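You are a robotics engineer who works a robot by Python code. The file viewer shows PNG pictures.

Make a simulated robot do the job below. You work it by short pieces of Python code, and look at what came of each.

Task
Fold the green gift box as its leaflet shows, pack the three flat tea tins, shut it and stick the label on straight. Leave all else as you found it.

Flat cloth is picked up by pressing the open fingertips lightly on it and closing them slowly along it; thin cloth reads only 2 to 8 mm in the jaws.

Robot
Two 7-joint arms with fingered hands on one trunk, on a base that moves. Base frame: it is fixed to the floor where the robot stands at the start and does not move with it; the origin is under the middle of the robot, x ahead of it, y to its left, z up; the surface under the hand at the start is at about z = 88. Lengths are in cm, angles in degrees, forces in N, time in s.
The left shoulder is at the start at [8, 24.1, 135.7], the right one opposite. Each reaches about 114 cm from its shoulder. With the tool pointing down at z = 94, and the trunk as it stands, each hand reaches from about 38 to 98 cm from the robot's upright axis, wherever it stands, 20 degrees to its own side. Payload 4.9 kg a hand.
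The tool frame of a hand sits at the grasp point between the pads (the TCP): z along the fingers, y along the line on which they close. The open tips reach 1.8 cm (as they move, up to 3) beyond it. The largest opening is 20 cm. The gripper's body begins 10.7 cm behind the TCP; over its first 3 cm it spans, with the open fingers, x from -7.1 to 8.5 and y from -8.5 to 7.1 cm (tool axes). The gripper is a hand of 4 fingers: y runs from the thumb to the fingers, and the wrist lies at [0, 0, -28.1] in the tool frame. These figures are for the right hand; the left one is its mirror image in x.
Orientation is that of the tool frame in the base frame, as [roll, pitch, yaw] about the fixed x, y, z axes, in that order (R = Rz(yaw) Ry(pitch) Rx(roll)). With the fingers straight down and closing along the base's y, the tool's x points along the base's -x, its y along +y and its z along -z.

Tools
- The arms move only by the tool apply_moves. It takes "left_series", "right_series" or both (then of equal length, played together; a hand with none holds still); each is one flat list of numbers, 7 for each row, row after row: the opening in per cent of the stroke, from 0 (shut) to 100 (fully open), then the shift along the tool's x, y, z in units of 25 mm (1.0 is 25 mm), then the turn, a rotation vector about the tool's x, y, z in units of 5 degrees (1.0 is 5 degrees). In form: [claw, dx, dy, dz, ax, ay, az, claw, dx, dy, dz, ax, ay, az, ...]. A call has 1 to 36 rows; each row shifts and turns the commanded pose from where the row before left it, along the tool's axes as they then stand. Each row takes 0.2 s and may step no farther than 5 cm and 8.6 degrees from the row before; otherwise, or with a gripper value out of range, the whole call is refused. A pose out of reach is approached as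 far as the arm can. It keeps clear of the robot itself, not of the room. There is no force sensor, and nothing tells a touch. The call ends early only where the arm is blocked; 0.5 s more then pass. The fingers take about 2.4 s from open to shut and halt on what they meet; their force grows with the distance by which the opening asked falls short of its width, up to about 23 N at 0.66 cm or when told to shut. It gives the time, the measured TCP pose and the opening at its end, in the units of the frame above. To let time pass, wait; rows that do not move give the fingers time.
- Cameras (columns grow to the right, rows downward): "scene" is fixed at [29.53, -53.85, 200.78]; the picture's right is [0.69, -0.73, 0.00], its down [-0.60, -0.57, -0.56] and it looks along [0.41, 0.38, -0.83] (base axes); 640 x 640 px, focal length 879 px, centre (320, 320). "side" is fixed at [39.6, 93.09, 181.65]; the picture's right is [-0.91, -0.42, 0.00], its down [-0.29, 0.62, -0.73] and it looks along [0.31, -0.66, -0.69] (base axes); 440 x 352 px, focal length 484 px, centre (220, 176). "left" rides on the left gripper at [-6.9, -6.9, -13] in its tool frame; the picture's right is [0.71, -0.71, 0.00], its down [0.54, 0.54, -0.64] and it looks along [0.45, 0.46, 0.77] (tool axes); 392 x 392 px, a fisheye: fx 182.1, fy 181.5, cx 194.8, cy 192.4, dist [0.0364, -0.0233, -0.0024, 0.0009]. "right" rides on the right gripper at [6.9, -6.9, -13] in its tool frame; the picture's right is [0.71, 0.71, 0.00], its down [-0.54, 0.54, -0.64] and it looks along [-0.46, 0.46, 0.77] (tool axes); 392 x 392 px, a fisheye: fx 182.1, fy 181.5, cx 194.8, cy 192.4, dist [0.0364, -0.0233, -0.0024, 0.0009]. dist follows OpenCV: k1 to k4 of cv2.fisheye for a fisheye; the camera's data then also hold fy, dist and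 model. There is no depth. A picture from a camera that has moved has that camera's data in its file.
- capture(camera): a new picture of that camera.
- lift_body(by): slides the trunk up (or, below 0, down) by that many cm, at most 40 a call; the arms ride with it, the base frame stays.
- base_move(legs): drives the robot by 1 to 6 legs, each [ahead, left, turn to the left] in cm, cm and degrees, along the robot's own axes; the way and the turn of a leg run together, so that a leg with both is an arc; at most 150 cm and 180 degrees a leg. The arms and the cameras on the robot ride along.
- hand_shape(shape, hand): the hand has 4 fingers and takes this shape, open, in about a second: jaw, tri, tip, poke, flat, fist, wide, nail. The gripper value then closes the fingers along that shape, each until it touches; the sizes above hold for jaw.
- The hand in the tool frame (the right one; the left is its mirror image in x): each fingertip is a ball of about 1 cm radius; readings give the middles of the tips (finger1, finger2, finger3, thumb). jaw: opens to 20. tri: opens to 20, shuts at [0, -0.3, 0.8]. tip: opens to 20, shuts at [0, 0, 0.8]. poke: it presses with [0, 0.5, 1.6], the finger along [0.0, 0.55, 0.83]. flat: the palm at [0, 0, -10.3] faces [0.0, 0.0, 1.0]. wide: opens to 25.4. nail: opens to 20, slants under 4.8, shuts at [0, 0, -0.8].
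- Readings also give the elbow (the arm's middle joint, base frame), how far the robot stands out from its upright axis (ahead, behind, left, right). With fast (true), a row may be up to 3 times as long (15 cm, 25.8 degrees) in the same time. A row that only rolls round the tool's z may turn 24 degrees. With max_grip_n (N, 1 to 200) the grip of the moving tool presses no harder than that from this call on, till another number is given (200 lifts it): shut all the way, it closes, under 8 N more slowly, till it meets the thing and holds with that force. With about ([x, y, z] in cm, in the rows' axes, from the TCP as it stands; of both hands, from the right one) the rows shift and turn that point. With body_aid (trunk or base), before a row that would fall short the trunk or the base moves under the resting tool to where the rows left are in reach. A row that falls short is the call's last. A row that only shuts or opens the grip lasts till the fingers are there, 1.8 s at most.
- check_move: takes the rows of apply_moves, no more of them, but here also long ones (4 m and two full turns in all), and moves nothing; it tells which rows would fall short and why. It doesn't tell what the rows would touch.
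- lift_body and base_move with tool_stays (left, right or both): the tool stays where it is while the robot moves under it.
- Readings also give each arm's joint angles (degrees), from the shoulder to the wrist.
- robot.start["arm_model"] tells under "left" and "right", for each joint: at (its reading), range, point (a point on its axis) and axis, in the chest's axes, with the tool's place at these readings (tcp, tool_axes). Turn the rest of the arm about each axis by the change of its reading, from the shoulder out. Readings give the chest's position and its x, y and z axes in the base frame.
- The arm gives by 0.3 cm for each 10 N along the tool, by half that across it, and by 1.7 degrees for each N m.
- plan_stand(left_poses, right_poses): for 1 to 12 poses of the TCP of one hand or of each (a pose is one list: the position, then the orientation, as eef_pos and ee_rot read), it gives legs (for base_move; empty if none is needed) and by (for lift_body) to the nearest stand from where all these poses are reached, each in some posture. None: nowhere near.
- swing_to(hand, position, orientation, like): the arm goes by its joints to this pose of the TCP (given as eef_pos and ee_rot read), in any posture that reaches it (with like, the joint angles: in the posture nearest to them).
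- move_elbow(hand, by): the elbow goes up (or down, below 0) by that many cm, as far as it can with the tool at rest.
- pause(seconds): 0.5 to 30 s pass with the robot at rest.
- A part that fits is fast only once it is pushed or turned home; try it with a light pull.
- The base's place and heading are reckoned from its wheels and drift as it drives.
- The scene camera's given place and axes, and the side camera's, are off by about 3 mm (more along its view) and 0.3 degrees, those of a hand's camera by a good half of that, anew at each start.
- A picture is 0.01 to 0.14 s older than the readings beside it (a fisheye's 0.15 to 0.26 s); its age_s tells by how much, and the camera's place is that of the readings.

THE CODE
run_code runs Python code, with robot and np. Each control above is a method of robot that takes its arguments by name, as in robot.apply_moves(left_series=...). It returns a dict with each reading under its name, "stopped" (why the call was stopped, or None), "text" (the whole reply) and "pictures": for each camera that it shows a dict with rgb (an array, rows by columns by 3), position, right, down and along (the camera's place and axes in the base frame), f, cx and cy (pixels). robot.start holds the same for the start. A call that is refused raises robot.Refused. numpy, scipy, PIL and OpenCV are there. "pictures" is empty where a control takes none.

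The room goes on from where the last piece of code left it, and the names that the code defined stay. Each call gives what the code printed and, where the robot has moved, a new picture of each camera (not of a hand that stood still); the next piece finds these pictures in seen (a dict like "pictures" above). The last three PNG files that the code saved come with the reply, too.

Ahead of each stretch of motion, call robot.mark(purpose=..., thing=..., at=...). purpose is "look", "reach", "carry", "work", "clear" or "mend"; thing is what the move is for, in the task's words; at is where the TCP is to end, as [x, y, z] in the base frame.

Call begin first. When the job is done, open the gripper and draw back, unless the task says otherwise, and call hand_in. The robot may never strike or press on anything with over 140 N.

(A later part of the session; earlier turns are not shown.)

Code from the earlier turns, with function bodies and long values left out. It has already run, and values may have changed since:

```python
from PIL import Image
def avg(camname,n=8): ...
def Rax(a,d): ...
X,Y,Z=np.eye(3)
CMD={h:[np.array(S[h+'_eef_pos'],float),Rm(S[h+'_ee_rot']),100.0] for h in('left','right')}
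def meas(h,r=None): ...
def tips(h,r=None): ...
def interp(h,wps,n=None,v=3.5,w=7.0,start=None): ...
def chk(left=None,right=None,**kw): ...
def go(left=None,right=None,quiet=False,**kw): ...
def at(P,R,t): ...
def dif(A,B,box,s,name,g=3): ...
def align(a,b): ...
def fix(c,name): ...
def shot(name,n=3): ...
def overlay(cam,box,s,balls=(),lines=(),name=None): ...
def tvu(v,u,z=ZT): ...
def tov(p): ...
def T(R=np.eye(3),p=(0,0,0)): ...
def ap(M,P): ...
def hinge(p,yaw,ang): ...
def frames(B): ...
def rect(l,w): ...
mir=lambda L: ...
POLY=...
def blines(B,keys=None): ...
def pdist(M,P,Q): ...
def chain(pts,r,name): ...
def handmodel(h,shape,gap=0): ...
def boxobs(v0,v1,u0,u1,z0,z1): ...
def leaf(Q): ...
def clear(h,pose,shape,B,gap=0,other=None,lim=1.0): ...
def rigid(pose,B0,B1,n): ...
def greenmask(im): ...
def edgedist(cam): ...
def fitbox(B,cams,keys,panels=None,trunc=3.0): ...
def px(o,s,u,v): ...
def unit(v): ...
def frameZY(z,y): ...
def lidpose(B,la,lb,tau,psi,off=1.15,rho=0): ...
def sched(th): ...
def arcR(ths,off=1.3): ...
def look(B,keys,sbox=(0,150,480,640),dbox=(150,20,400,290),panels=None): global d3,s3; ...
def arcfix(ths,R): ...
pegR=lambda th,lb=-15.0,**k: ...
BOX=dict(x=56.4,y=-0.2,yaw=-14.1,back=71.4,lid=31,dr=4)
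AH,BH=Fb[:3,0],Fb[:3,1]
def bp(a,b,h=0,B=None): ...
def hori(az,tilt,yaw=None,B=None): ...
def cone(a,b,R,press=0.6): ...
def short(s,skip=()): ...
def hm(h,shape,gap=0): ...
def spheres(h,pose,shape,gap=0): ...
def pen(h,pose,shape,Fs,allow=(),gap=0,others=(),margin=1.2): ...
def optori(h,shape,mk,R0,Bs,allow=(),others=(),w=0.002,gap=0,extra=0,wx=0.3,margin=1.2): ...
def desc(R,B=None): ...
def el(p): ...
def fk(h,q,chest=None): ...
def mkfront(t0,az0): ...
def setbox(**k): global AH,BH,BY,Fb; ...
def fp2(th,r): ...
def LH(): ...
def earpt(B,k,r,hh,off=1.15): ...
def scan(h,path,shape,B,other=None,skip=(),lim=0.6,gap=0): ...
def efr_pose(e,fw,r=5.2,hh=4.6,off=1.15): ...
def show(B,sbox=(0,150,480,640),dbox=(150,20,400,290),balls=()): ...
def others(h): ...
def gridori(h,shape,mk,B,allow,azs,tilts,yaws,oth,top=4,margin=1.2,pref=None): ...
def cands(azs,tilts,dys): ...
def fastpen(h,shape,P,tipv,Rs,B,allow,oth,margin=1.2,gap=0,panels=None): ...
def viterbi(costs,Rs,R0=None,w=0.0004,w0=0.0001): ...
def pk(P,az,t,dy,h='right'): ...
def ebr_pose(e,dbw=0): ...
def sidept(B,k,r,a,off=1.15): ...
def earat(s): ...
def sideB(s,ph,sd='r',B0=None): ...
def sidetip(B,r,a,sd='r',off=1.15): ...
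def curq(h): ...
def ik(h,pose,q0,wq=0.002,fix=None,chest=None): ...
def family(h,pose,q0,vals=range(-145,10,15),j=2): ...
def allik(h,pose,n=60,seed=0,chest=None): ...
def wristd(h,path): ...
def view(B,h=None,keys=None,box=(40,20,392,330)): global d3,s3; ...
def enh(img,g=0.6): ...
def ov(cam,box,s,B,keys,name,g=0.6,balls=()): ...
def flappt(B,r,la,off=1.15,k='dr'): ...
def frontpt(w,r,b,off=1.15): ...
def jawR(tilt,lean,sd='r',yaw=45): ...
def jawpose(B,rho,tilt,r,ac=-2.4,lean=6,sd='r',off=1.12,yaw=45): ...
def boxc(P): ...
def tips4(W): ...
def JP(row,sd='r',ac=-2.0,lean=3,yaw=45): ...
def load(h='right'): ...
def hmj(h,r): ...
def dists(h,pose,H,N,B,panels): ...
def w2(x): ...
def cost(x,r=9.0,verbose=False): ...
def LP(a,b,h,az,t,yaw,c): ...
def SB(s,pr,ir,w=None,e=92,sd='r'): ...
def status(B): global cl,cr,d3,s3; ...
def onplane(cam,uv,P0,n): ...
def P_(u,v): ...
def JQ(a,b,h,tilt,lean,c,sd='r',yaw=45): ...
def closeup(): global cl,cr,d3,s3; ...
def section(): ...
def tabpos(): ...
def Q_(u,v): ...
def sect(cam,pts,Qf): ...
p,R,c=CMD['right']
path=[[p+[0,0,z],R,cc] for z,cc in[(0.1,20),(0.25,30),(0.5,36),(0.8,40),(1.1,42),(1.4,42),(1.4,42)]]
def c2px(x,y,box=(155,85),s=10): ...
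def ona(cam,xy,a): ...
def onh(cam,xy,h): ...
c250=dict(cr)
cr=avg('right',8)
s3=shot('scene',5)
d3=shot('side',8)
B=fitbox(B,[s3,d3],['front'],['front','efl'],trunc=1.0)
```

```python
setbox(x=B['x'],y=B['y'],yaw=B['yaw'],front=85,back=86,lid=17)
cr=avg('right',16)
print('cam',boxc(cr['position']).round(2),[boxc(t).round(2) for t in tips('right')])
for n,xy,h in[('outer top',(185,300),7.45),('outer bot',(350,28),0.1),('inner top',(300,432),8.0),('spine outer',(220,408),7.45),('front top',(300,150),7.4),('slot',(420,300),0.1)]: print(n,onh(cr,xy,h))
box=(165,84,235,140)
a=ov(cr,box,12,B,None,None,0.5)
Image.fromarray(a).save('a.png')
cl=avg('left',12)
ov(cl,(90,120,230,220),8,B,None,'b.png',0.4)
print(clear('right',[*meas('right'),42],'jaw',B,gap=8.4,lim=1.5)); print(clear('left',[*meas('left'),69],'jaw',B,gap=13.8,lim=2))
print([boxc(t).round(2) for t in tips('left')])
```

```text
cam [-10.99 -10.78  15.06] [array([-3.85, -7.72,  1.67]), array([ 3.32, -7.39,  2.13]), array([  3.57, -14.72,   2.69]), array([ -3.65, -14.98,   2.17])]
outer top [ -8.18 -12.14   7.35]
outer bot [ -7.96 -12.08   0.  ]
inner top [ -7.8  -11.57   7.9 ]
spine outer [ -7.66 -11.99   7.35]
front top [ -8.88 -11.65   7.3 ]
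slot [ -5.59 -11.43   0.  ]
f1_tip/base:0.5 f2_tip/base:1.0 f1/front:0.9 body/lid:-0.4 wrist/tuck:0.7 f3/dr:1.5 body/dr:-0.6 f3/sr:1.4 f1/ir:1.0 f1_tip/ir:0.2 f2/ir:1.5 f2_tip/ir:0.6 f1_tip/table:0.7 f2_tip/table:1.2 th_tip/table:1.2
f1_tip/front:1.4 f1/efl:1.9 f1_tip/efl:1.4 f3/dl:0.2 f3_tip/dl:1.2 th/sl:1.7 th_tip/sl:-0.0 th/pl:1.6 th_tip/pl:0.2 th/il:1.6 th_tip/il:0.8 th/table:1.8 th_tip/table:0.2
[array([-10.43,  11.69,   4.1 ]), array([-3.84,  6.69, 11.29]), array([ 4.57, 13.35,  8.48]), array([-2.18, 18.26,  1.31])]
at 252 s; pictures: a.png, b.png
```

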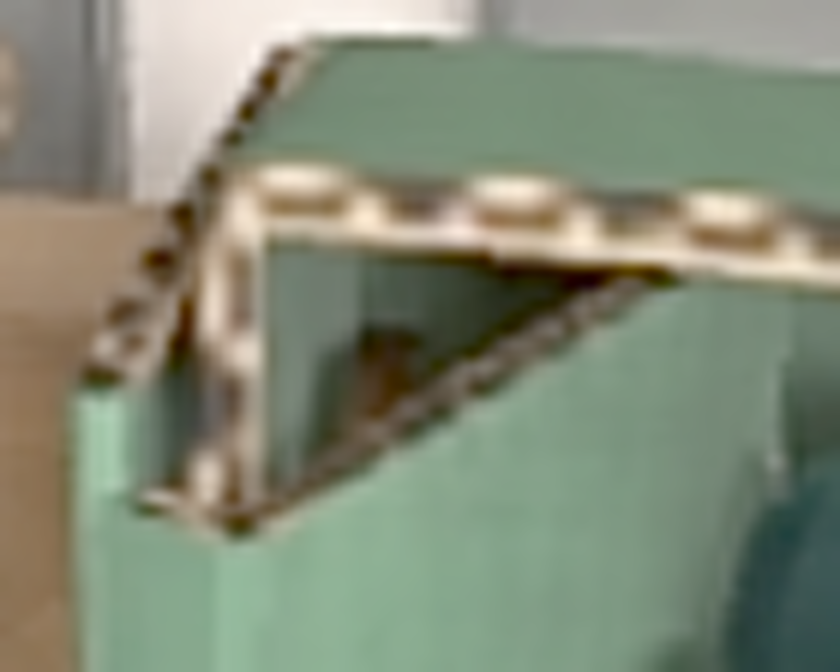

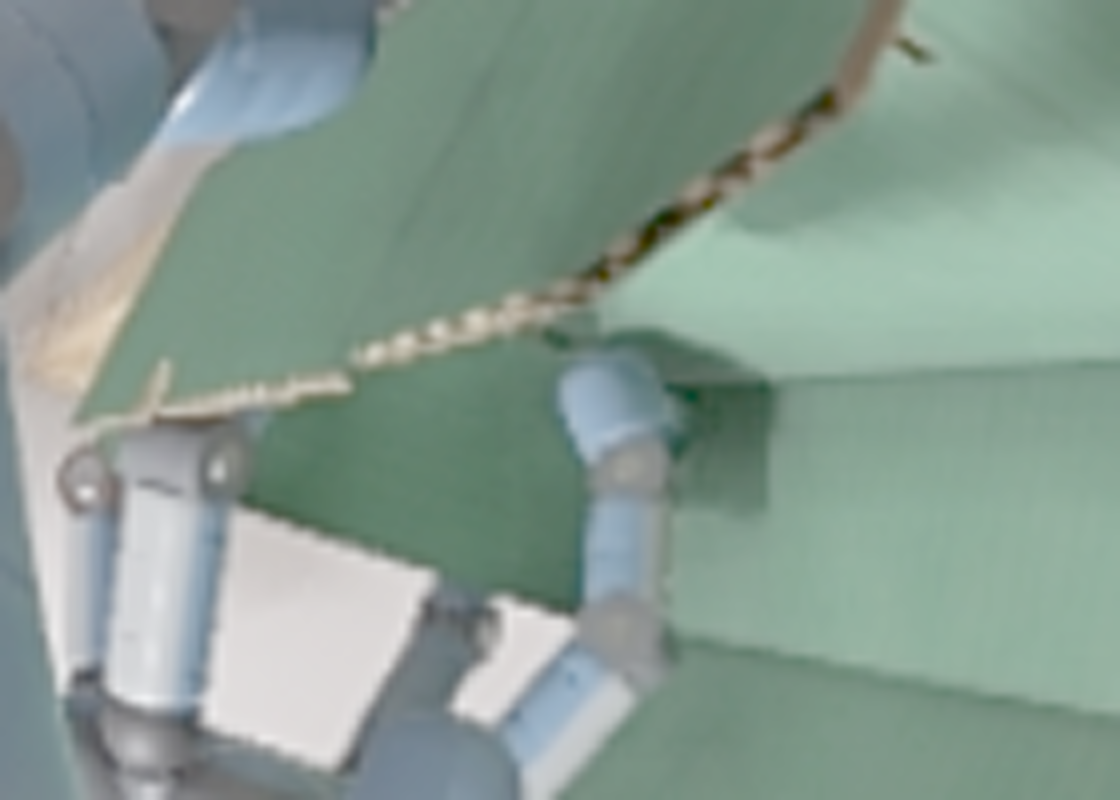

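```python
B=dict(BOX,sr=90,pr=70,ir=85,efr=92,ebr=92)
p,R,c=CMD['left']; T0=tips4(CMD['left']); off=np.array(tips('left'))-T0[[2,1,0,3]]
print(np.round(off,2))
def Lrot(th,c2):
    R2=Rax(Z,th)@R; W=[p,R2,c2]; W[0]=p+T0[3]-tips4(W)[3]; return W
for th,c2 in[(8,62),(10,63),(12,65),(10,60)]:
    W=Lrot(th,c2); t=tips4(W)[[2,1,0,3]]+off
    print(th,c2,[boxc(x).round(2).tolist() for x in t]); print('   ',clear('left',[W[0]+load('left')[0],W[1],c2],'jaw',dict(B,front=90),gap=c2*.2,lim=1.0))
for a,lean in[(-1.0,8),(-1.3,10),(-0.8,12)]:
    for cl_ in(35,10):
        W=JQ(a,-11.35,2.7,-6,lean,cl_); print(a,lean,cl_,clear('right',W,'jaw',dict(B,front=90,back=88),gap=cl_*.2,lim=1.0))
```

```text
[[-0.1  -0.37  0.74]
 [-0.33 -0.38  0.58]
 [-0.28 -0.39  1.05]
 [-0.21 -0.44  1.21]]
8 62 [[-8.77, 11.28, 3.81], [-2.21, 7.63, 10.35], [4.53, 14.7, 7.83], [-2.18, 18.26, 1.31]]
    f1_tip/front:0.1 f1/efl:0.9 f1_tip/efl:0.1 th_tip/sl:-0.2 th_tip/pl:0.2 th_tip/il:0.8 th_tip/table:0.0
10 63 [[-8.61, 10.95, 3.85], [-1.84, 7.49, 10.48], [4.75, 14.89, 7.93], [-2.18, 18.26, 1.31]]
    f1/front:0.9 f1_tip/front:-0.1 f1/efl:0.7 f1_tip/efl:0.1 th_tip/sl:-0.2 th_tip/pl:0.2 th_tip/il:0.8 th_tip/table:0.0
12 65 [[-8.52, 10.52, 3.94], [-1.44, 7.22, 10.75], [5.06, 15.05, 8.11], [-2.18, 18.26, 1.31]]
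    f1/front:0.7 f1_tip/front:-0.2 f1/efl:0.7 f1_tip/efl:0.3 th_tip/sl:-0.2 th_tip/pl:0.2 th_tip/il:0.8 th_tip/table:0.0
10 60 [[-8.34, 11.25, 3.73], [-1.85, 7.93, 10.08], [4.46, 15.03, 7.65], [-2.18, 18.26, 1.31]]
    f1/front:0.8 f1_tip/front:-0.4 f1/efl:0.5 f1_tip/efl:-0.3 th_tip/sl:-0.2 th_tip/pl:0.2 th_tip/il:0.8 th_tip/table:0.0
-1.0 8 35 f1_tip/base:0.7 f1/front:-0.2 body/lid:0.6 body/dr:0.5 f1/ir:0.3 f1_tip/ir:-0.9 f2/ir:0.6 f2_tip/ir:-0.5 f1_tip/table:0.9
-1.0 8 10 body/lid:0.6 f1/efr:0.8 f1_tip/efr:0.3 f2/efr:0.9 f2_tip/efr:0.5 f3/efr:0.6 f3_tip/efr:0.5 th/efr:0.2 th_tip/efr:0.2 f2/ebr:0.7 f2_tip/ebr:0.2 f3/ebr:0.3 f3_tip/ebr:0.3 body/dr:0.5 f1_tip/sr:0.8 f2_tip/sr:0.8 f3/sr:-0.3 f3_tip/sr:-0.3 th/sr:-0.3 th_tip/sr:-0.3 f3/pr:0.4 th/pr:0.7 f1/ir:-0.9 f1_tip/ir:-1.1 f2/ir:-0.7 f2_tip/ir:-1.0
-1.3 10 35 f1_tip/base:0.6 f1/front:-0.7 f1/ir:0.2 f1_tip/ir:-0.9 f2/ir:0.7 f2_tip/ir:-0.5 f1_tip/table:0.8
-1.3 10 10 f1/front:0.5 f1/efr:0.8 f1_tip/efr:0.3 f2/efr:0.8 f2_tip/efr:0.3 f3/efr:0.4 f3_tip/efr:0.4 th/efr:0.2 th_tip/efr:0.2 f2/ebr:0.8 f2_tip/ebr:0.3 f3/ebr:0.4 f3_tip/ebr:0.4 f1_tip/sr:0.8 f2_tip/sr:0.8 f3/sr:-0.3 f3_tip/sr:-0.3 th/sr:-0.3 th_tip/sr:-0.3 f3/pr:0.4 th/pr:0.8 f1/ir:-0.9 f1_tip/ir:-1.0 f2/ir:-0.6 f2_tip/ir:-1.0
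-0.8 12 35 f1_tip/base:0.5 f1/front:-0.3 f1/ir:0.2 f1_tip/ir:-1.0 f2/ir:0.7 f2_tip/ir:-0.4 f1_tip/table:0.7
-0.8 12 10 f1/front:0.8 f1/efr:0.8 f1_tip/efr:0.3 f2/efr:1.0 f2_tip/efr:0.6 f3/efr:0.6 f3_tip/efr:0.6 th/efr:0.2 th_tip/efr:0.2 f2/ebr:0.7 f2_tip/ebr:0.2 f3/ebr:0.3 f3_tip/ebr:0.3 f1_tip/sr:0.8 f2_tip/sr:0.8 f3/sr:-0.3 f3_tip/sr:-0.3 th/sr:-0.3 th_tip/sr:-0.3 f3/pr:0.4 th/pr:0.8 f1/ir:-0.9 f1_tip/ir:-1.0 f2/ir:-0.6 f2_tip/ir:-1.0
at 252 s; pictures: none, as the robot has not moved
```

```python
p,R,c=CMD['left']
Lp=[Lrot(10*s,69-5*s) for s in(0.1,0.3,0.5,0.7,0.88,1,1,1,1)]
Rp=interp('right',[JQ(-0.4,-11.3,2.5,-5,5,26),JQ(-0.9,-11.35,2.6,-6,9,12)],n=9)
robot.mark(purpose='mend',thing='right inner side panel, tabs into slots',at=[float(v) for v in Rp[-1][0]])
r=chk(left=Lp,right=Rp)
go(left=Lp,right=Rp,max_grip_n=200)
print([boxc(t).round(2) for t in tips('left')],[boxc(t).round(2) for t in tips('right')])
def cu2():
    global cl,cr,d3
    cr=avg('right',10); cl=avg('left',6); d3=shot('side',8)
    ov(cr,(150,75,250,185),10,B,None,'c.png',0.42)
    a=ov(cl,(100,115,220,215),6,B,None,None,0.4); b=ov(d3,(285,125,365,200),8,B,None,None,0.4)
    Image.fromarray(np.hstack([a[:600],b[:600]])).save('a.png')
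cu2()
```

```text
every row is in reach
left fingertips at the last pose, as now bent (base frame): [[51.9, 11.1, 91.3], [58.3, 5.8, 98.5], [67.0, 11.9, 95.3], [60.5, 17.0, 88.2]]
right fingertips at the last pose, as now bent (base frame): [[52.2, -8.2, 89.9], [59.1, -9.8, 91.0], [57.3, -16.8, 91.7], [50.3, -15.2, 90.6]]
t 254.3 stopped None
left jaw p [59.04 11.78 94.77] err [-0.32 -0.29  1.02] rerr [ 1.22 -0.5  -0.1 ] gap 14.29 q [83.4, 31.0, -98.0, 112.8, -116.1, 73.2, 111.6] elb [14.56, 45.73, 107.25]
   tips tool [[-7.77, -0.01, 0.91], [-0.03, 7.75, 0.87], [7.9, -0.08, 0.81], [0.09, -7.37, 0.68]]
   tips base [[51.77, 10.81, 92.04], [58.08, 5.45, 99.22], [66.84, 11.67, 96.26], [60.35, 16.8, 89.49]]
right jaw p [ 54.55 -12.17  91.56] err [-0.15  0.39  0.13] rerr [0.24 0.14 0.43] gap 5.6 q [33.8, 81.5, -121.1, 115.8, 59.5, -74.4, 60.0] elb [46.32, -45.73, 137.37]
   tips tool [[2.43, 0.08, 0.14], [0.33, 2.36, 0.07], [-1.88, -0.16, -0.13], [0.03, -2.34, -0.1]]
   tips base [[53.39, -10.11, 90.99], [56.39, -10.66, 91.52], [55.36, -13.81, 92.02], [52.54, -13.37, 91.56]]
[array([-9.25, 10.82,  3.94]), array([-1.87,  7.05, 11.12]), array([ 5.23, 15.11,  8.16]), array([-2.26, 18.61,  1.39])] [array([-2.88, -9.17,  2.89]), array([ 0.17, -9.02,  3.42]), array([ -0.1 , -12.33,   3.92]), array([ -2.96, -12.54,   3.46])]
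at 254 s; pictures: scene, right, left, side, c.png, a.png
```

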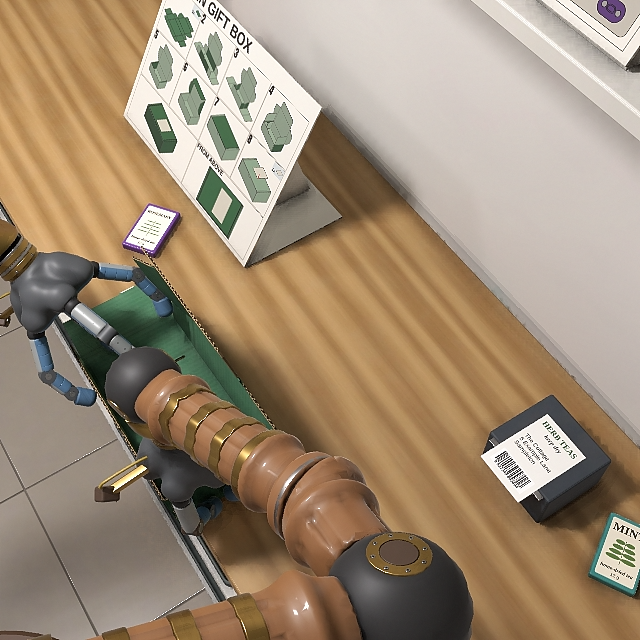

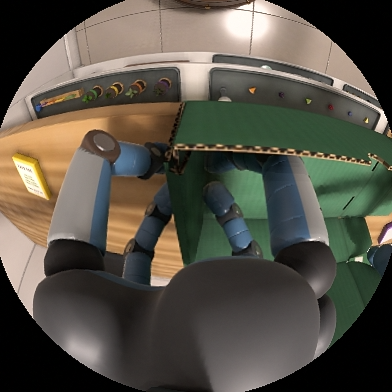

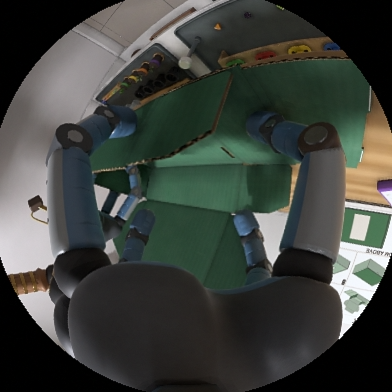

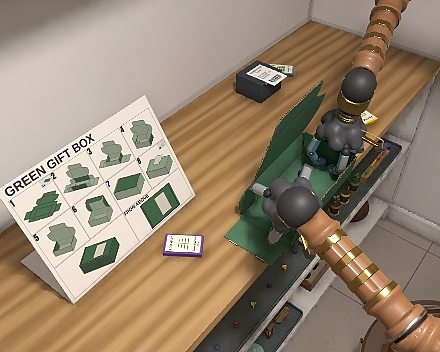

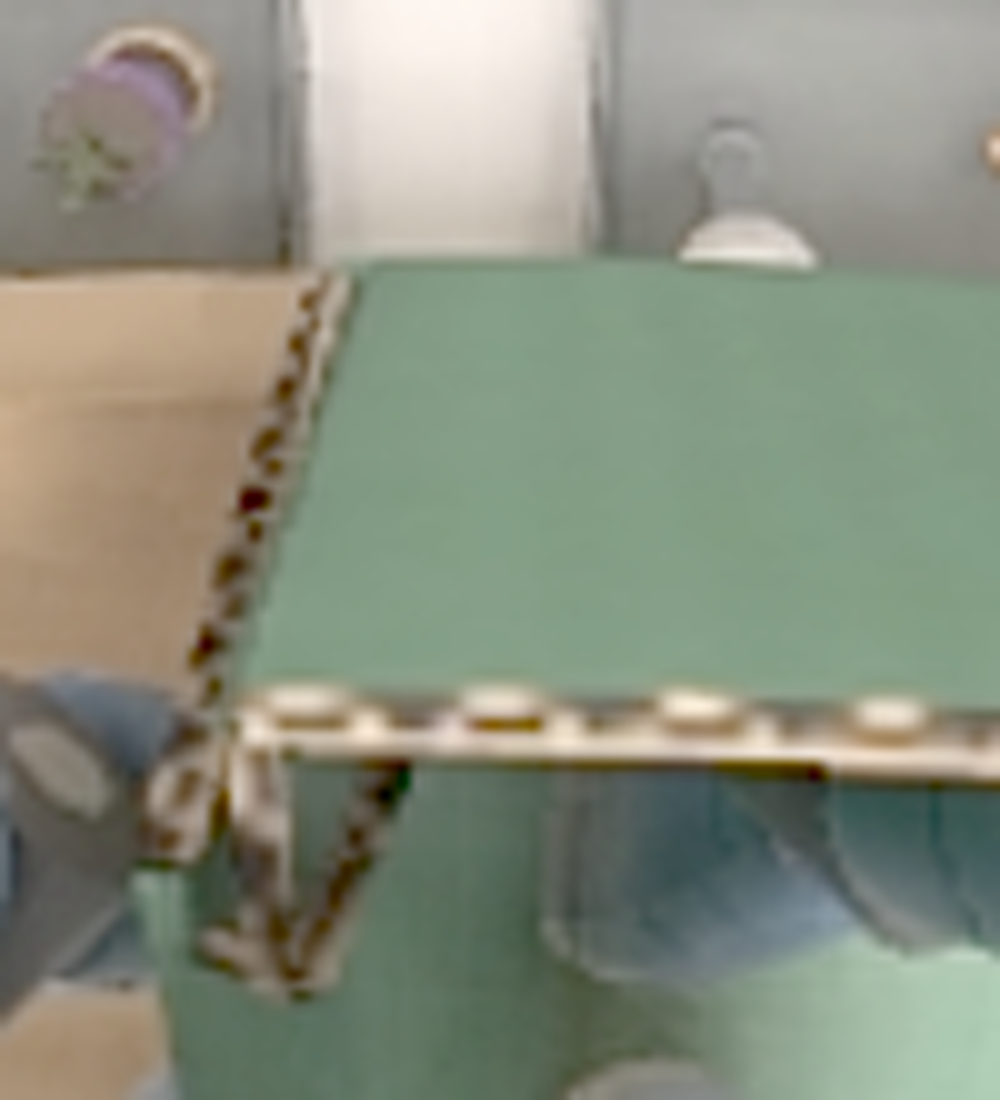

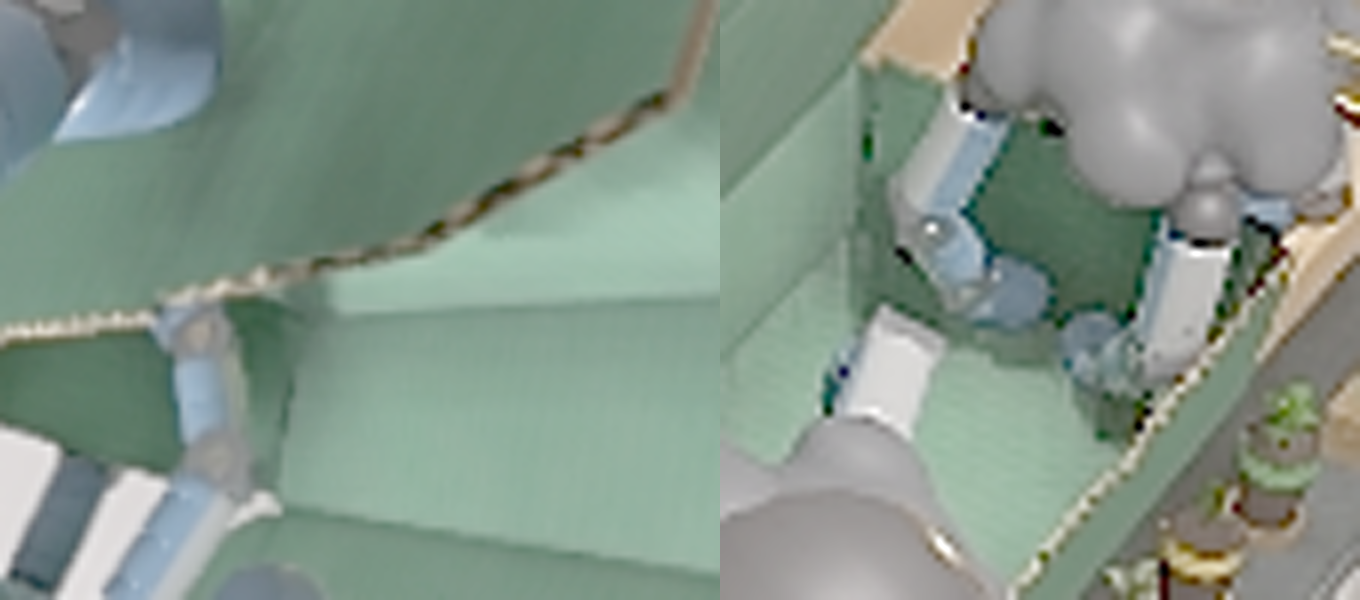

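```python
cr=avg('right',20); print('cam',boxc(cr['position']).round(2))
box=(156,130,206,185); s=20
Image.fromarray(ov(cr,box,s,B,None,None,0.42)).save('a.png')
def P_(xy,h=None,a=None,box=(150,75),s=10,cam=None):
    uv=(box[0]+xy[0]/s-.5,box[1]+xy[1]/s-.5); cam=cam or cr
    return boxc(onplane(cam,uv,bp(0,0,h),Z) if h is not None else onplane(cam,uv,bp(a,0,0),AH)).round(2)
print('outer bot',P_((332,268),0.1),'outer top',P_((168,858),7.48),'front top',P_((260,725),7.45),'front bot',P_((400,260),0.05))
a0=P_((332,268),0.1)[0]
for n,xy,da in[('outer top',(168,858),0),('spine0',(200,945),.54),('apex',(305,985),.54),('inner',(395,775),.54)]: print(n,P_(xy,a=a0+da))
ov(cr,(160,140,260,270),8,B,None,'c.png',0.42)
d3=shot('side',16); ov(d3,(295,128,360,190),16,B,None,'b.png',0.4);
```

```text
cam [-12.75  -9.55  14.58]
outer bot [ -7.31 -12.05   0.  ] outer top [ -6.85 -11.81   7.38] front top [ -7.7  -11.25   7.35] front bot [ -7.37 -11.49  -0.05]
outer top [ -7.31 -11.63   7.94]
spine0 [ -6.77 -11.53   7.95]
apex [ -6.77 -10.96   8.2 ]
inner [ -6.77 -10.73   6.46]
at 254 s; pictures: a.png, c.png, b.png
```

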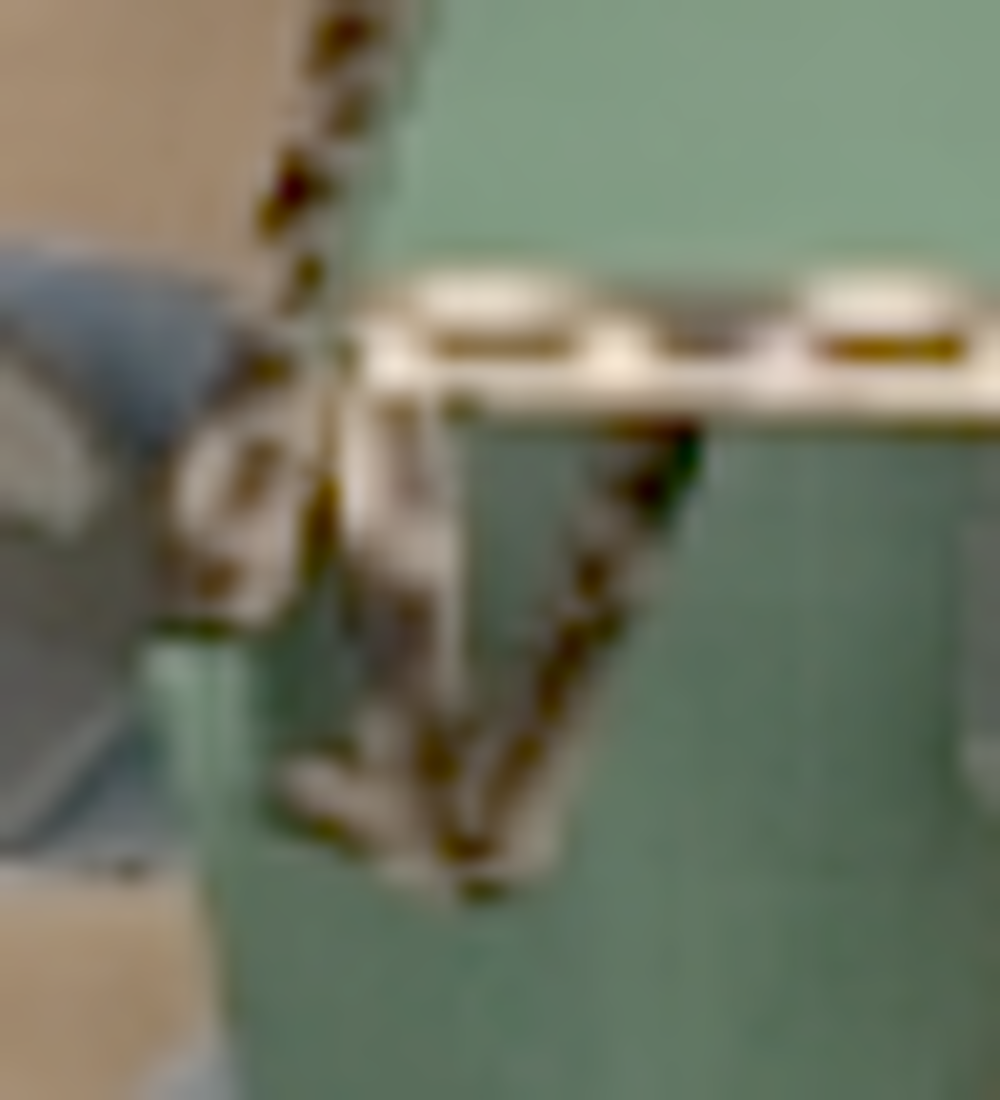

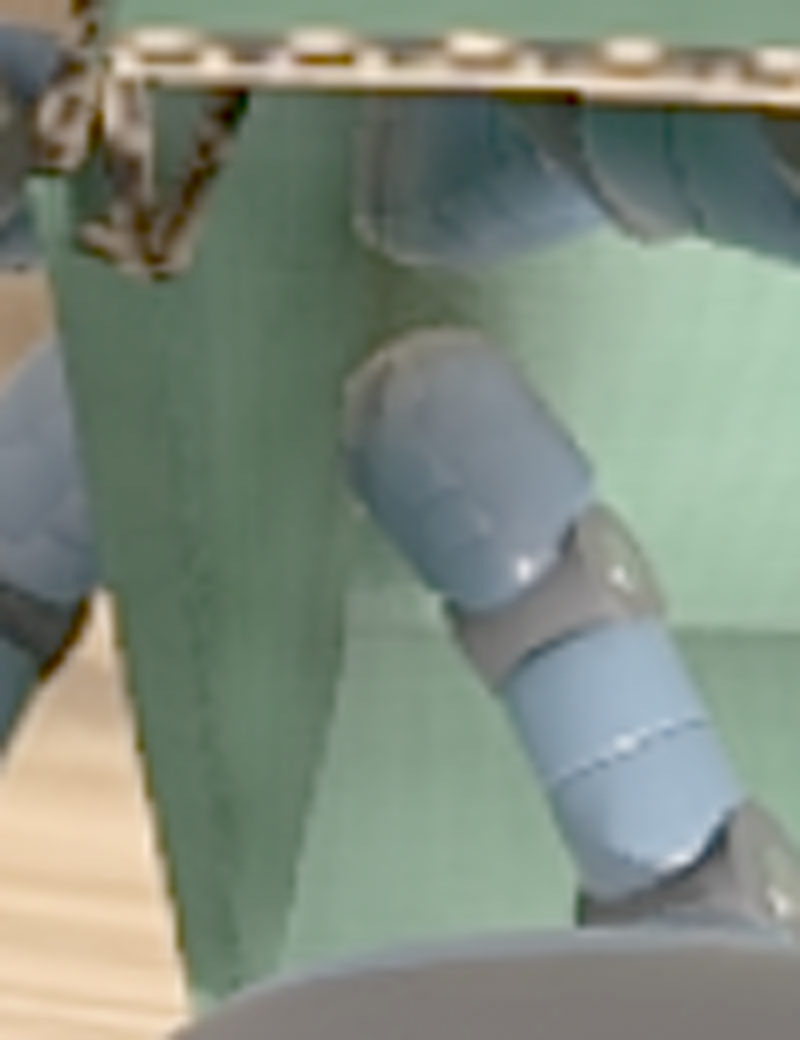

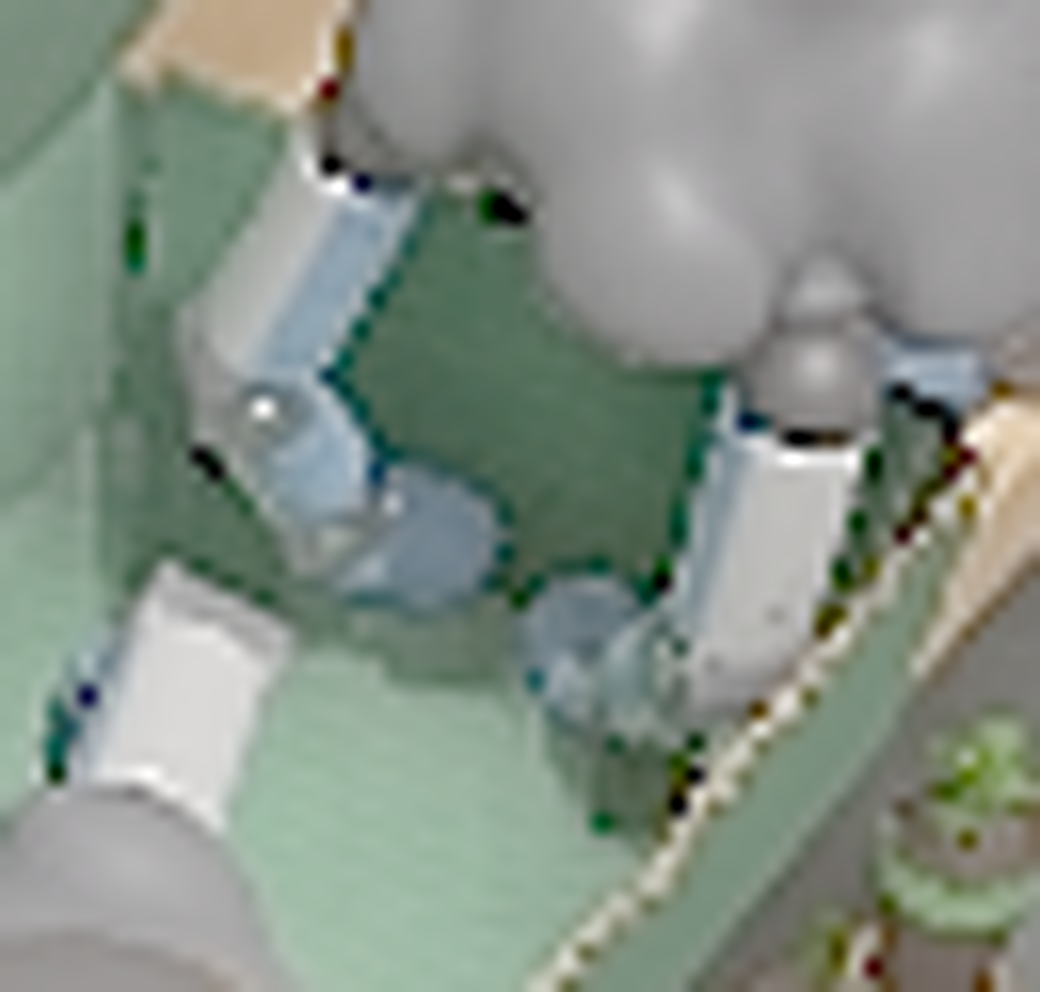

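```python
s3=shot('scene',5); d3=shot('side',8)
B=dict(BOX,front=84,back=87,lid=17,sr=90,pr=69,ir=103,efr=92,ebr=92)
B=fitbox(B,[s3,d3],['x','y','yaw'],['il','sl'],trunc=1.0)
B=fitbox(B,[s3,d3],['back'],['ebl'],trunc=1.0)
B=fitbox(B,[s3,d3],['lid'],['tuck','dr'],trunc=1.5)
B=fitbox(B,[s3,d3],['front'],['front','efl'],trunc=1.0); print(B)
print('left corner',boxc(bp(-7.74,11.9,0,B)).round(2),'right corner',boxc(bp(-7.74,-11.9,0,B)).round(2))
show(B,(0,230,320,560),(200,70,400,290))
p,R,c=CMD['left']; th0=tips('left')[3]; Tm=np.array(tips('left')); pm,Rm_=meas('left')
def Lturn(th,ph):
    Q=Rax(Z,th)@Rax(BH,ph); piv=th0-load('left')[0]; return [piv+Q@(p-piv),Q@R,c],[th0+Q@(t-th0) for t in Tm],[th0+Q@(pm-th0),Q@Rm_,c]
for th,ph in[(0,8),(2,8),(3,6),(2,12)]:
    W,t,Wm=Lturn(th,ph); print(th,ph,[boxc(x).round(2).tolist() for x in t]); print('   ',clear('left',Wm,'jaw',dict(B,front=90),gap=13.6,lim=1.0))
```

```text
{'x': 58.82, 'y': -2.06, 'yaw': -11.81, 'back': 87.27, 'lid': 16.82, 'dr': 4, 'front': 84.72, 'efr': 92, 'ebr': 92, 'sr': 90, 'pr': 69, 'ir': 103, 'dl': 17, 'efl': 3}
left corner [-7.47 11.61 -0.1 ] right corner [ -6.87 -12.18  -0.1 ]
0 8 [[-8.82, 10.82, 4.89], [-0.52, 7.05, 10.97], [6.1, 15.11, 7.05], [-2.26, 18.61, 1.39]]
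    f1_tip/front:0.3 f1/efl:0.8 f1_tip/efl:0.3 f3/dl:0.8 th_tip/sl:-0.1 th_tip/pl:-0.1 th_tip/il:0.3 th_tip/table:0.1
2 8 [[-8.55, 10.6, 4.89], [-0.12, 7.11, 10.97], [6.21, 15.4, 7.05], [-2.26, 18.61, 1.39]]
    f1/front:0.8 f1_tip/front:0.0 f1/efl:0.6 f1_tip/efl:0.1 f3_tip/ebl:1.0 f3/dl:1.0 th_tip/sl:-0.1 th_tip/pl:-0.1 th_tip/il:0.3 th_tip/table:0.1
3 6 [[-8.52, 10.48, 4.66], [-0.25, 7.14, 11.03], [6.07, 15.54, 7.34], [-2.26, 18.61, 1.39]]
    f1/front:0.8 f1_tip/front:-0.0 f1/efl:0.7 f1_tip/efl:0.2 f3/dl:0.9 th_tip/sl:-0.1 th_tip/pl:-0.1 th_tip/il:0.3 th_tip/table:0.1
2 12 [[-8.29, 10.61, 5.34], [0.55, 7.14, 10.83], [6.59, 15.42, 6.45], [-2.26, 18.61, 1.39]]
    f1/front:0.4 f1_tip/front:-0.3 f1/efl:0.2 f1_tip/efl:-0.1 f3_tip/ebl:0.6 th_tip/sl:-0.1 th_tip/pl:-0.1 th_tip/il:0.3 th_tip/table:0.1
at 254 s; pictures: a.png, b.png
```

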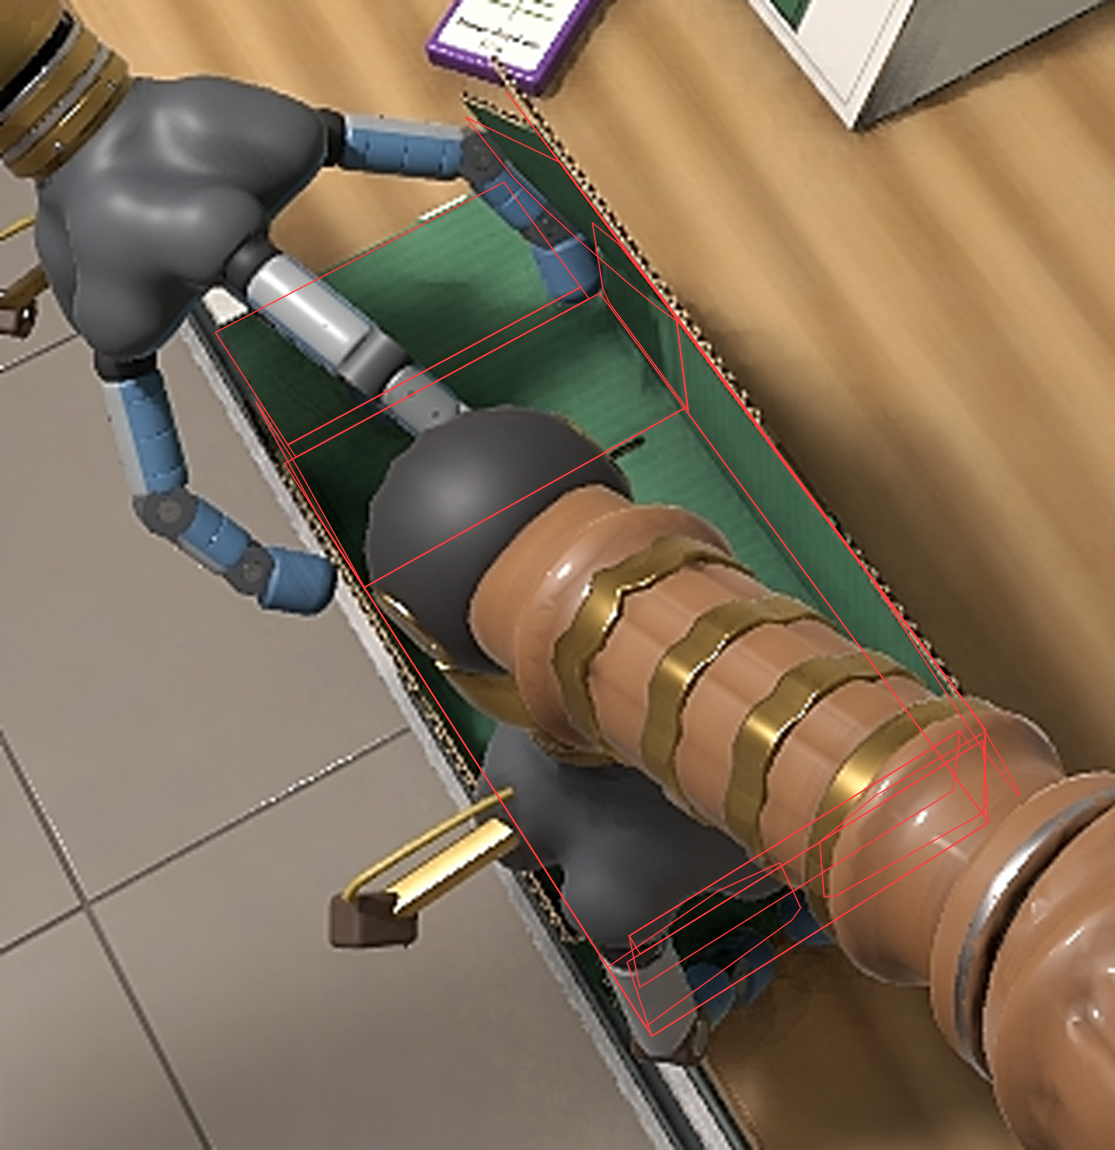

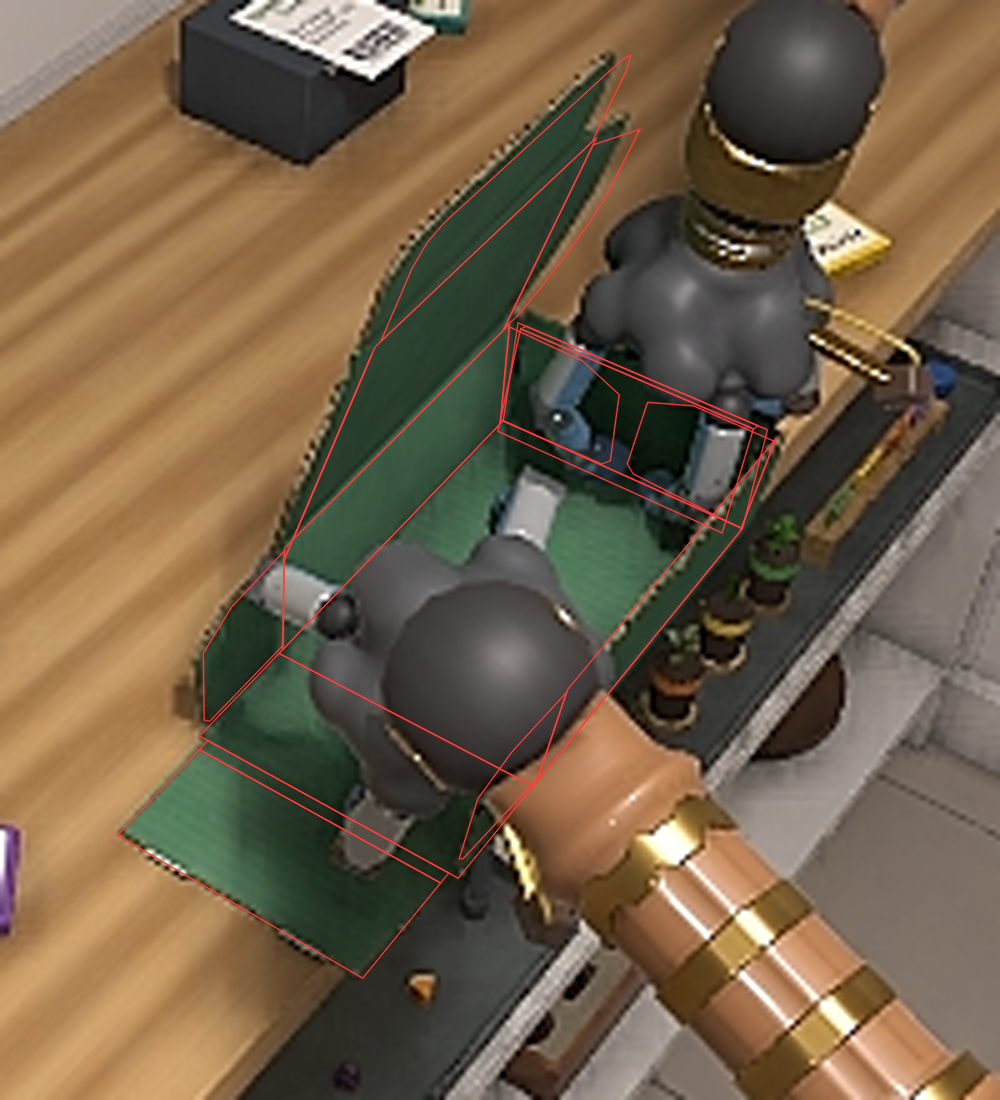

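```python
setbox(x=58.56,y=-1.9,yaw=-12.4,back=87)
B=dict(BOX,front=90,lid=17,sr=90,pr=69,ir=90,efr=92,ebr=92)
WR=JQ(-0.6,-11.3,2.3,-5,7,33); print(clear('right',WR,'jaw',B,gap=6.6,lim=0.8))
Rp=interp('right',[WR],n=4); Rp=[[q[0],q[1],cc] for q,cc in zip(Rp,(20,28,33,33))]
Lp=[CMD['left']]*4+[Lturn(2*s,8*s)[0] for s in(0.2,0.5,0.8,1,1)]
robot.mark(purpose='mend',thing='front wall upright so the ear clears the fold',at=[float(v) for v in Lp[-1][0]])
r=chk(left=Lp,right=Rp)
go(left=Lp,right=Rp)
print([boxc(t).round(2) for t in tips('left')],[boxc(t).round(2) for t in tips('right')])
cu2()
```

```text
f1_tip/base:0.5 f1/front:0.4 body/lid:0.4 body/dr:0.3 f1/ir:0.3 f1_tip/ir:-0.6 f2/ir:0.6 f2_tip/ir:-0.3 f1_tip/table:0.7
every row is in reach
left fingertips at the last pose, as now bent (base frame): [[52.5, 10.7, 92.2], [60.1, 5.5, 98.4], [68.1, 12.0, 94.1], [60.4, 16.9, 88.5]]
right fingertips at the last pose, as now bent (base frame): [[54.2, -10.6, 90.7], [57.0, -11.2, 91.3], [56.2, -14.3, 91.7], [53.5, -13.8, 91.2]]
t 256.7 stopped None
left jaw p [60.02 11.51 94.78] err [-0.24 -0.38  1.05] rerr [ 1.21 -0.68 -0.35] gap 14.48 q [74.6, 33.3, -91.7, 109.7, -114.8, 77.1, 119.8] elb [18.32, 46.68, 108.33]
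   tips tool [[-8.26, -0.06, 0.76], [-0.03, 7.75, 0.87], [7.78, 0.0, 0.84], [0.08, -7.46, 0.71]]
   tips base [[51.98, 10.45, 93.02], [59.86, 5.04, 99.13], [67.83, 11.55, 95.23], [60.46, 16.75, 89.44]]
right jaw p [ 55.26 -12.62  91.17] err [-0.2   0.09  0.03] rerr [ 0.31  0.02 -0.16] gap 6.67 q [35.2, 81.4, -120.7, 114.3, 61.5, -72.4, 56.2] elb [46.03, -46.27, 136.87]
   tips tool [[4.56, -0.02, 0.88], [0.09, 4.27, 0.91], [-4.2, -0.03, 0.83], [0.02, -4.19, 0.82]]
   tips base [[52.94, -8.9, 89.65], [58.91, -10.36, 90.37], [57.52, -16.25, 90.95], [51.79, -14.92, 90.24]]
[array([-9.08, 10.65,  4.92]), array([-0.22,  7.06, 11.03]), array([ 6.17, 15.13,  7.13]), array([-2.15, 18.62,  1.34])] [array([-3.99, -8.04,  1.55]), array([ 2.16, -8.19,  2.27]), array([  2.07, -14.24,   2.85]), array([ -3.82, -14.17,   2.14])]
at 257 s; pictures: scene, right, left, side, c.png, a.png
```

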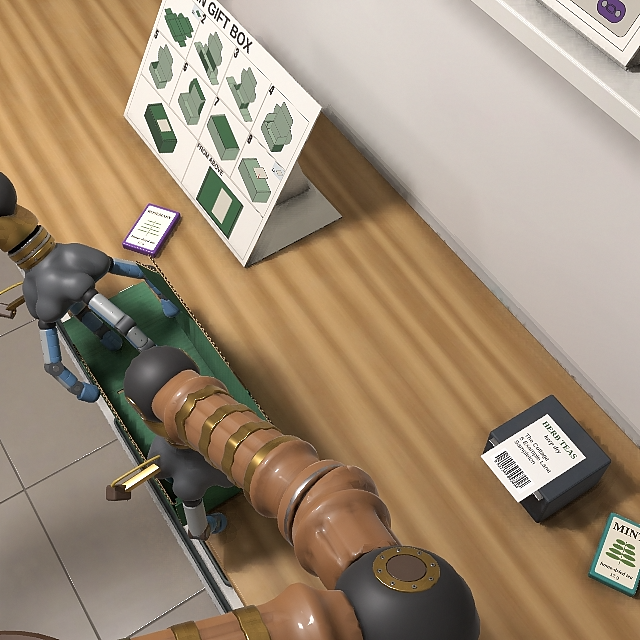

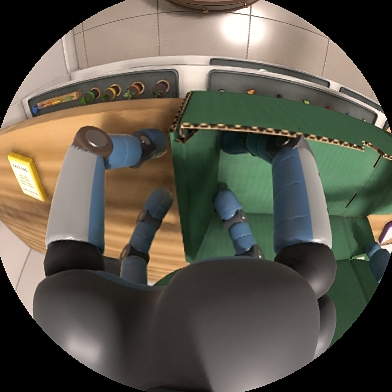

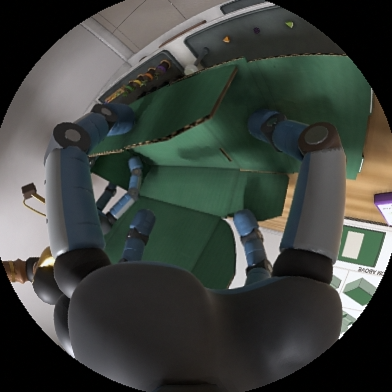

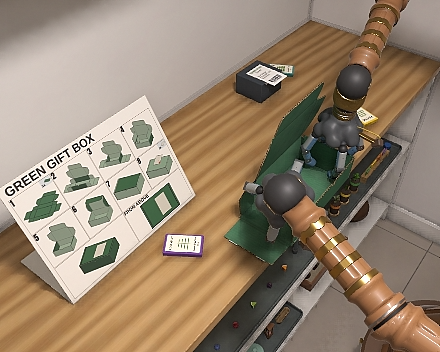

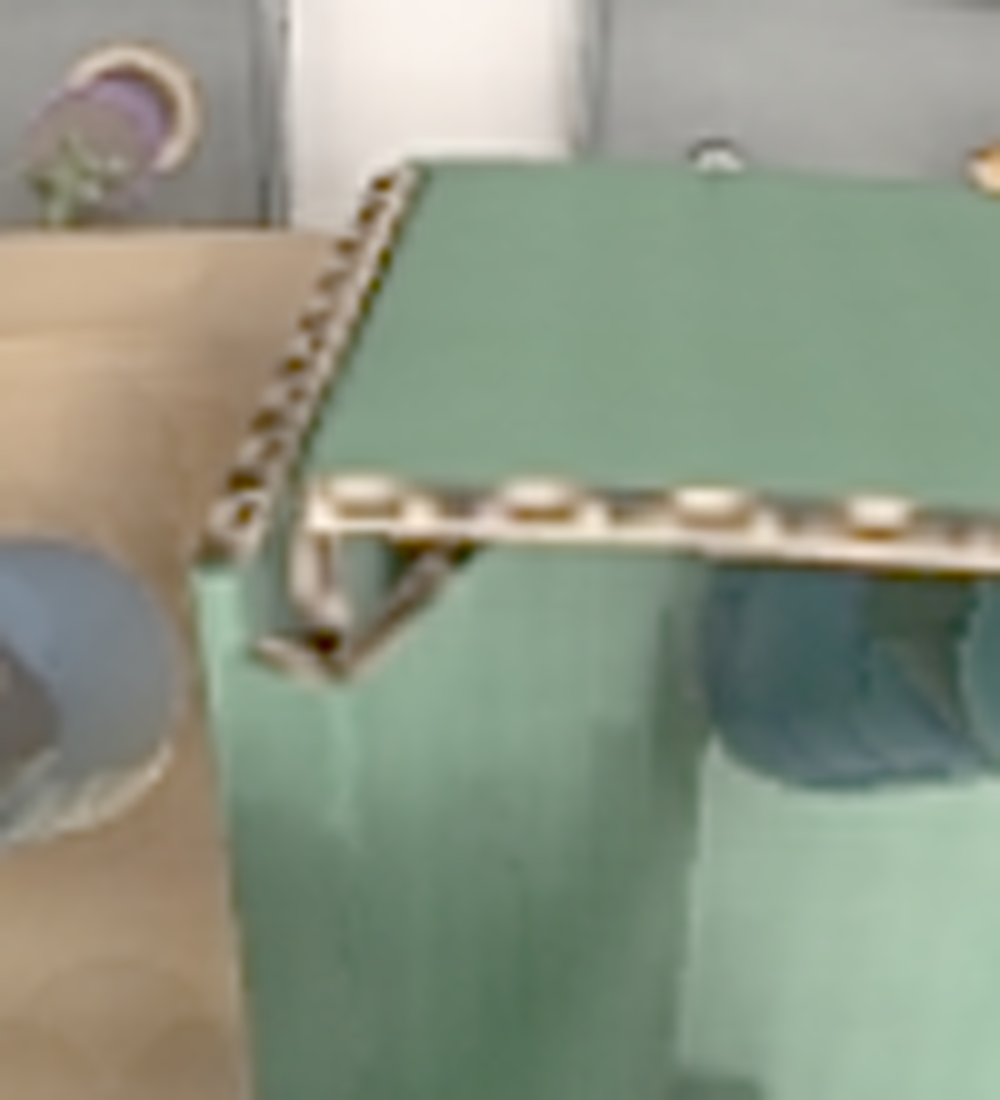

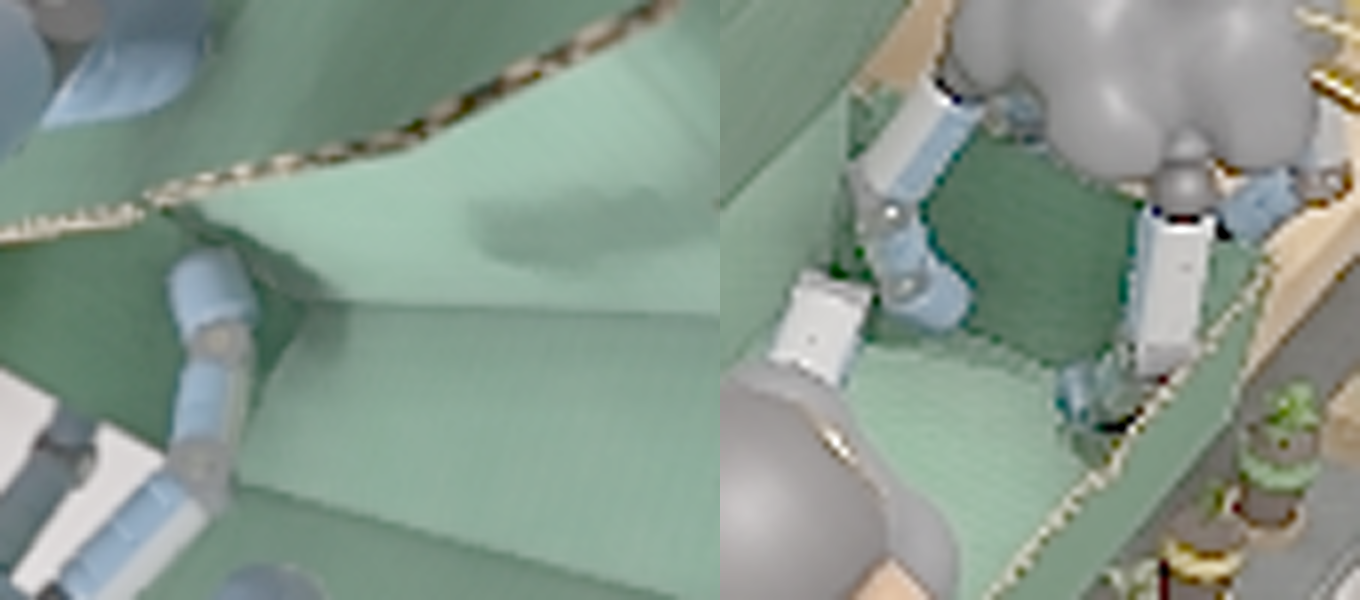

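```python
print('outer bot',P_((398,168),0.1),'outer top',P_((215,565),7.48),'front top',P_((335,505),7.45),'front bot',P_((470,160),0.05))
Lp=[Lturn(2+3*s,8+1.5*s)[0] for s in(0.3,0.7,1,1)]
print(clear('left',Lturn(5,9.5)[2],'jaw',B,gap=13.6,lim=1.0))
robot.mark(purpose='mend',thing='front wall upright so the ear clears the fold',at=[float(v) for v in Lp[-1][0]])
go(left=Lp)
print([boxc(t).round(2) for t in tips('left')],[boxc(t).round(2) for t in tips('right')])
cu2()
```

```text
outer bot [ -8.02 -11.75   0.  ] outer top [ -8.2  -11.79   7.38] front top [ -8.49 -11.23   7.35] front bot [ -8.08 -11.18  -0.05]
f1/front:-0.0 f1_tip/front:-0.7 f1/efl:-0.1 f1_tip/efl:-0.2 f3_tip/ebl:0.6 th_tip/sl:-0.1 th_tip/pl:-0.1 th_tip/il:0.4 th_tip/table:0.1
t 258.2 stopped None
left jaw p [60.49 11.52 94.63] err [-0.19 -0.35  0.93] rerr [ 1.45 -0.65 -1.41] gap 14.47 q [73.9, 33.2, -91.2, 109.5, -115.6, 77.4, 122.6] elb [18.75, 46.66, 108.17]
   tips tool [[-8.13, -0.22, 0.79], [-0.03, 7.75, 0.87], [7.78, 0.0, 0.84], [0.08, -7.46, 0.71]]
   tips base [[52.58, 10.32, 92.95], [60.67, 5.01, 98.92], [68.31, 11.82, 94.89], [60.61, 16.81, 89.33]]
[array([-8.46, 10.65,  4.85]), array([ 0.57,  7.2 , 10.82]), array([ 6.57, 15.5 ,  6.79]), array([-2.01, 18.72,  1.23])] [array([-3.14, -8.25,  1.88]), array([ 2.51, -8.21,  2.32]), array([  2.37, -14.26,   2.91]), array([ -3.57, -14.17,   2.22])]
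at 258 s; pictures: scene, left, side, c.png, a.png
```

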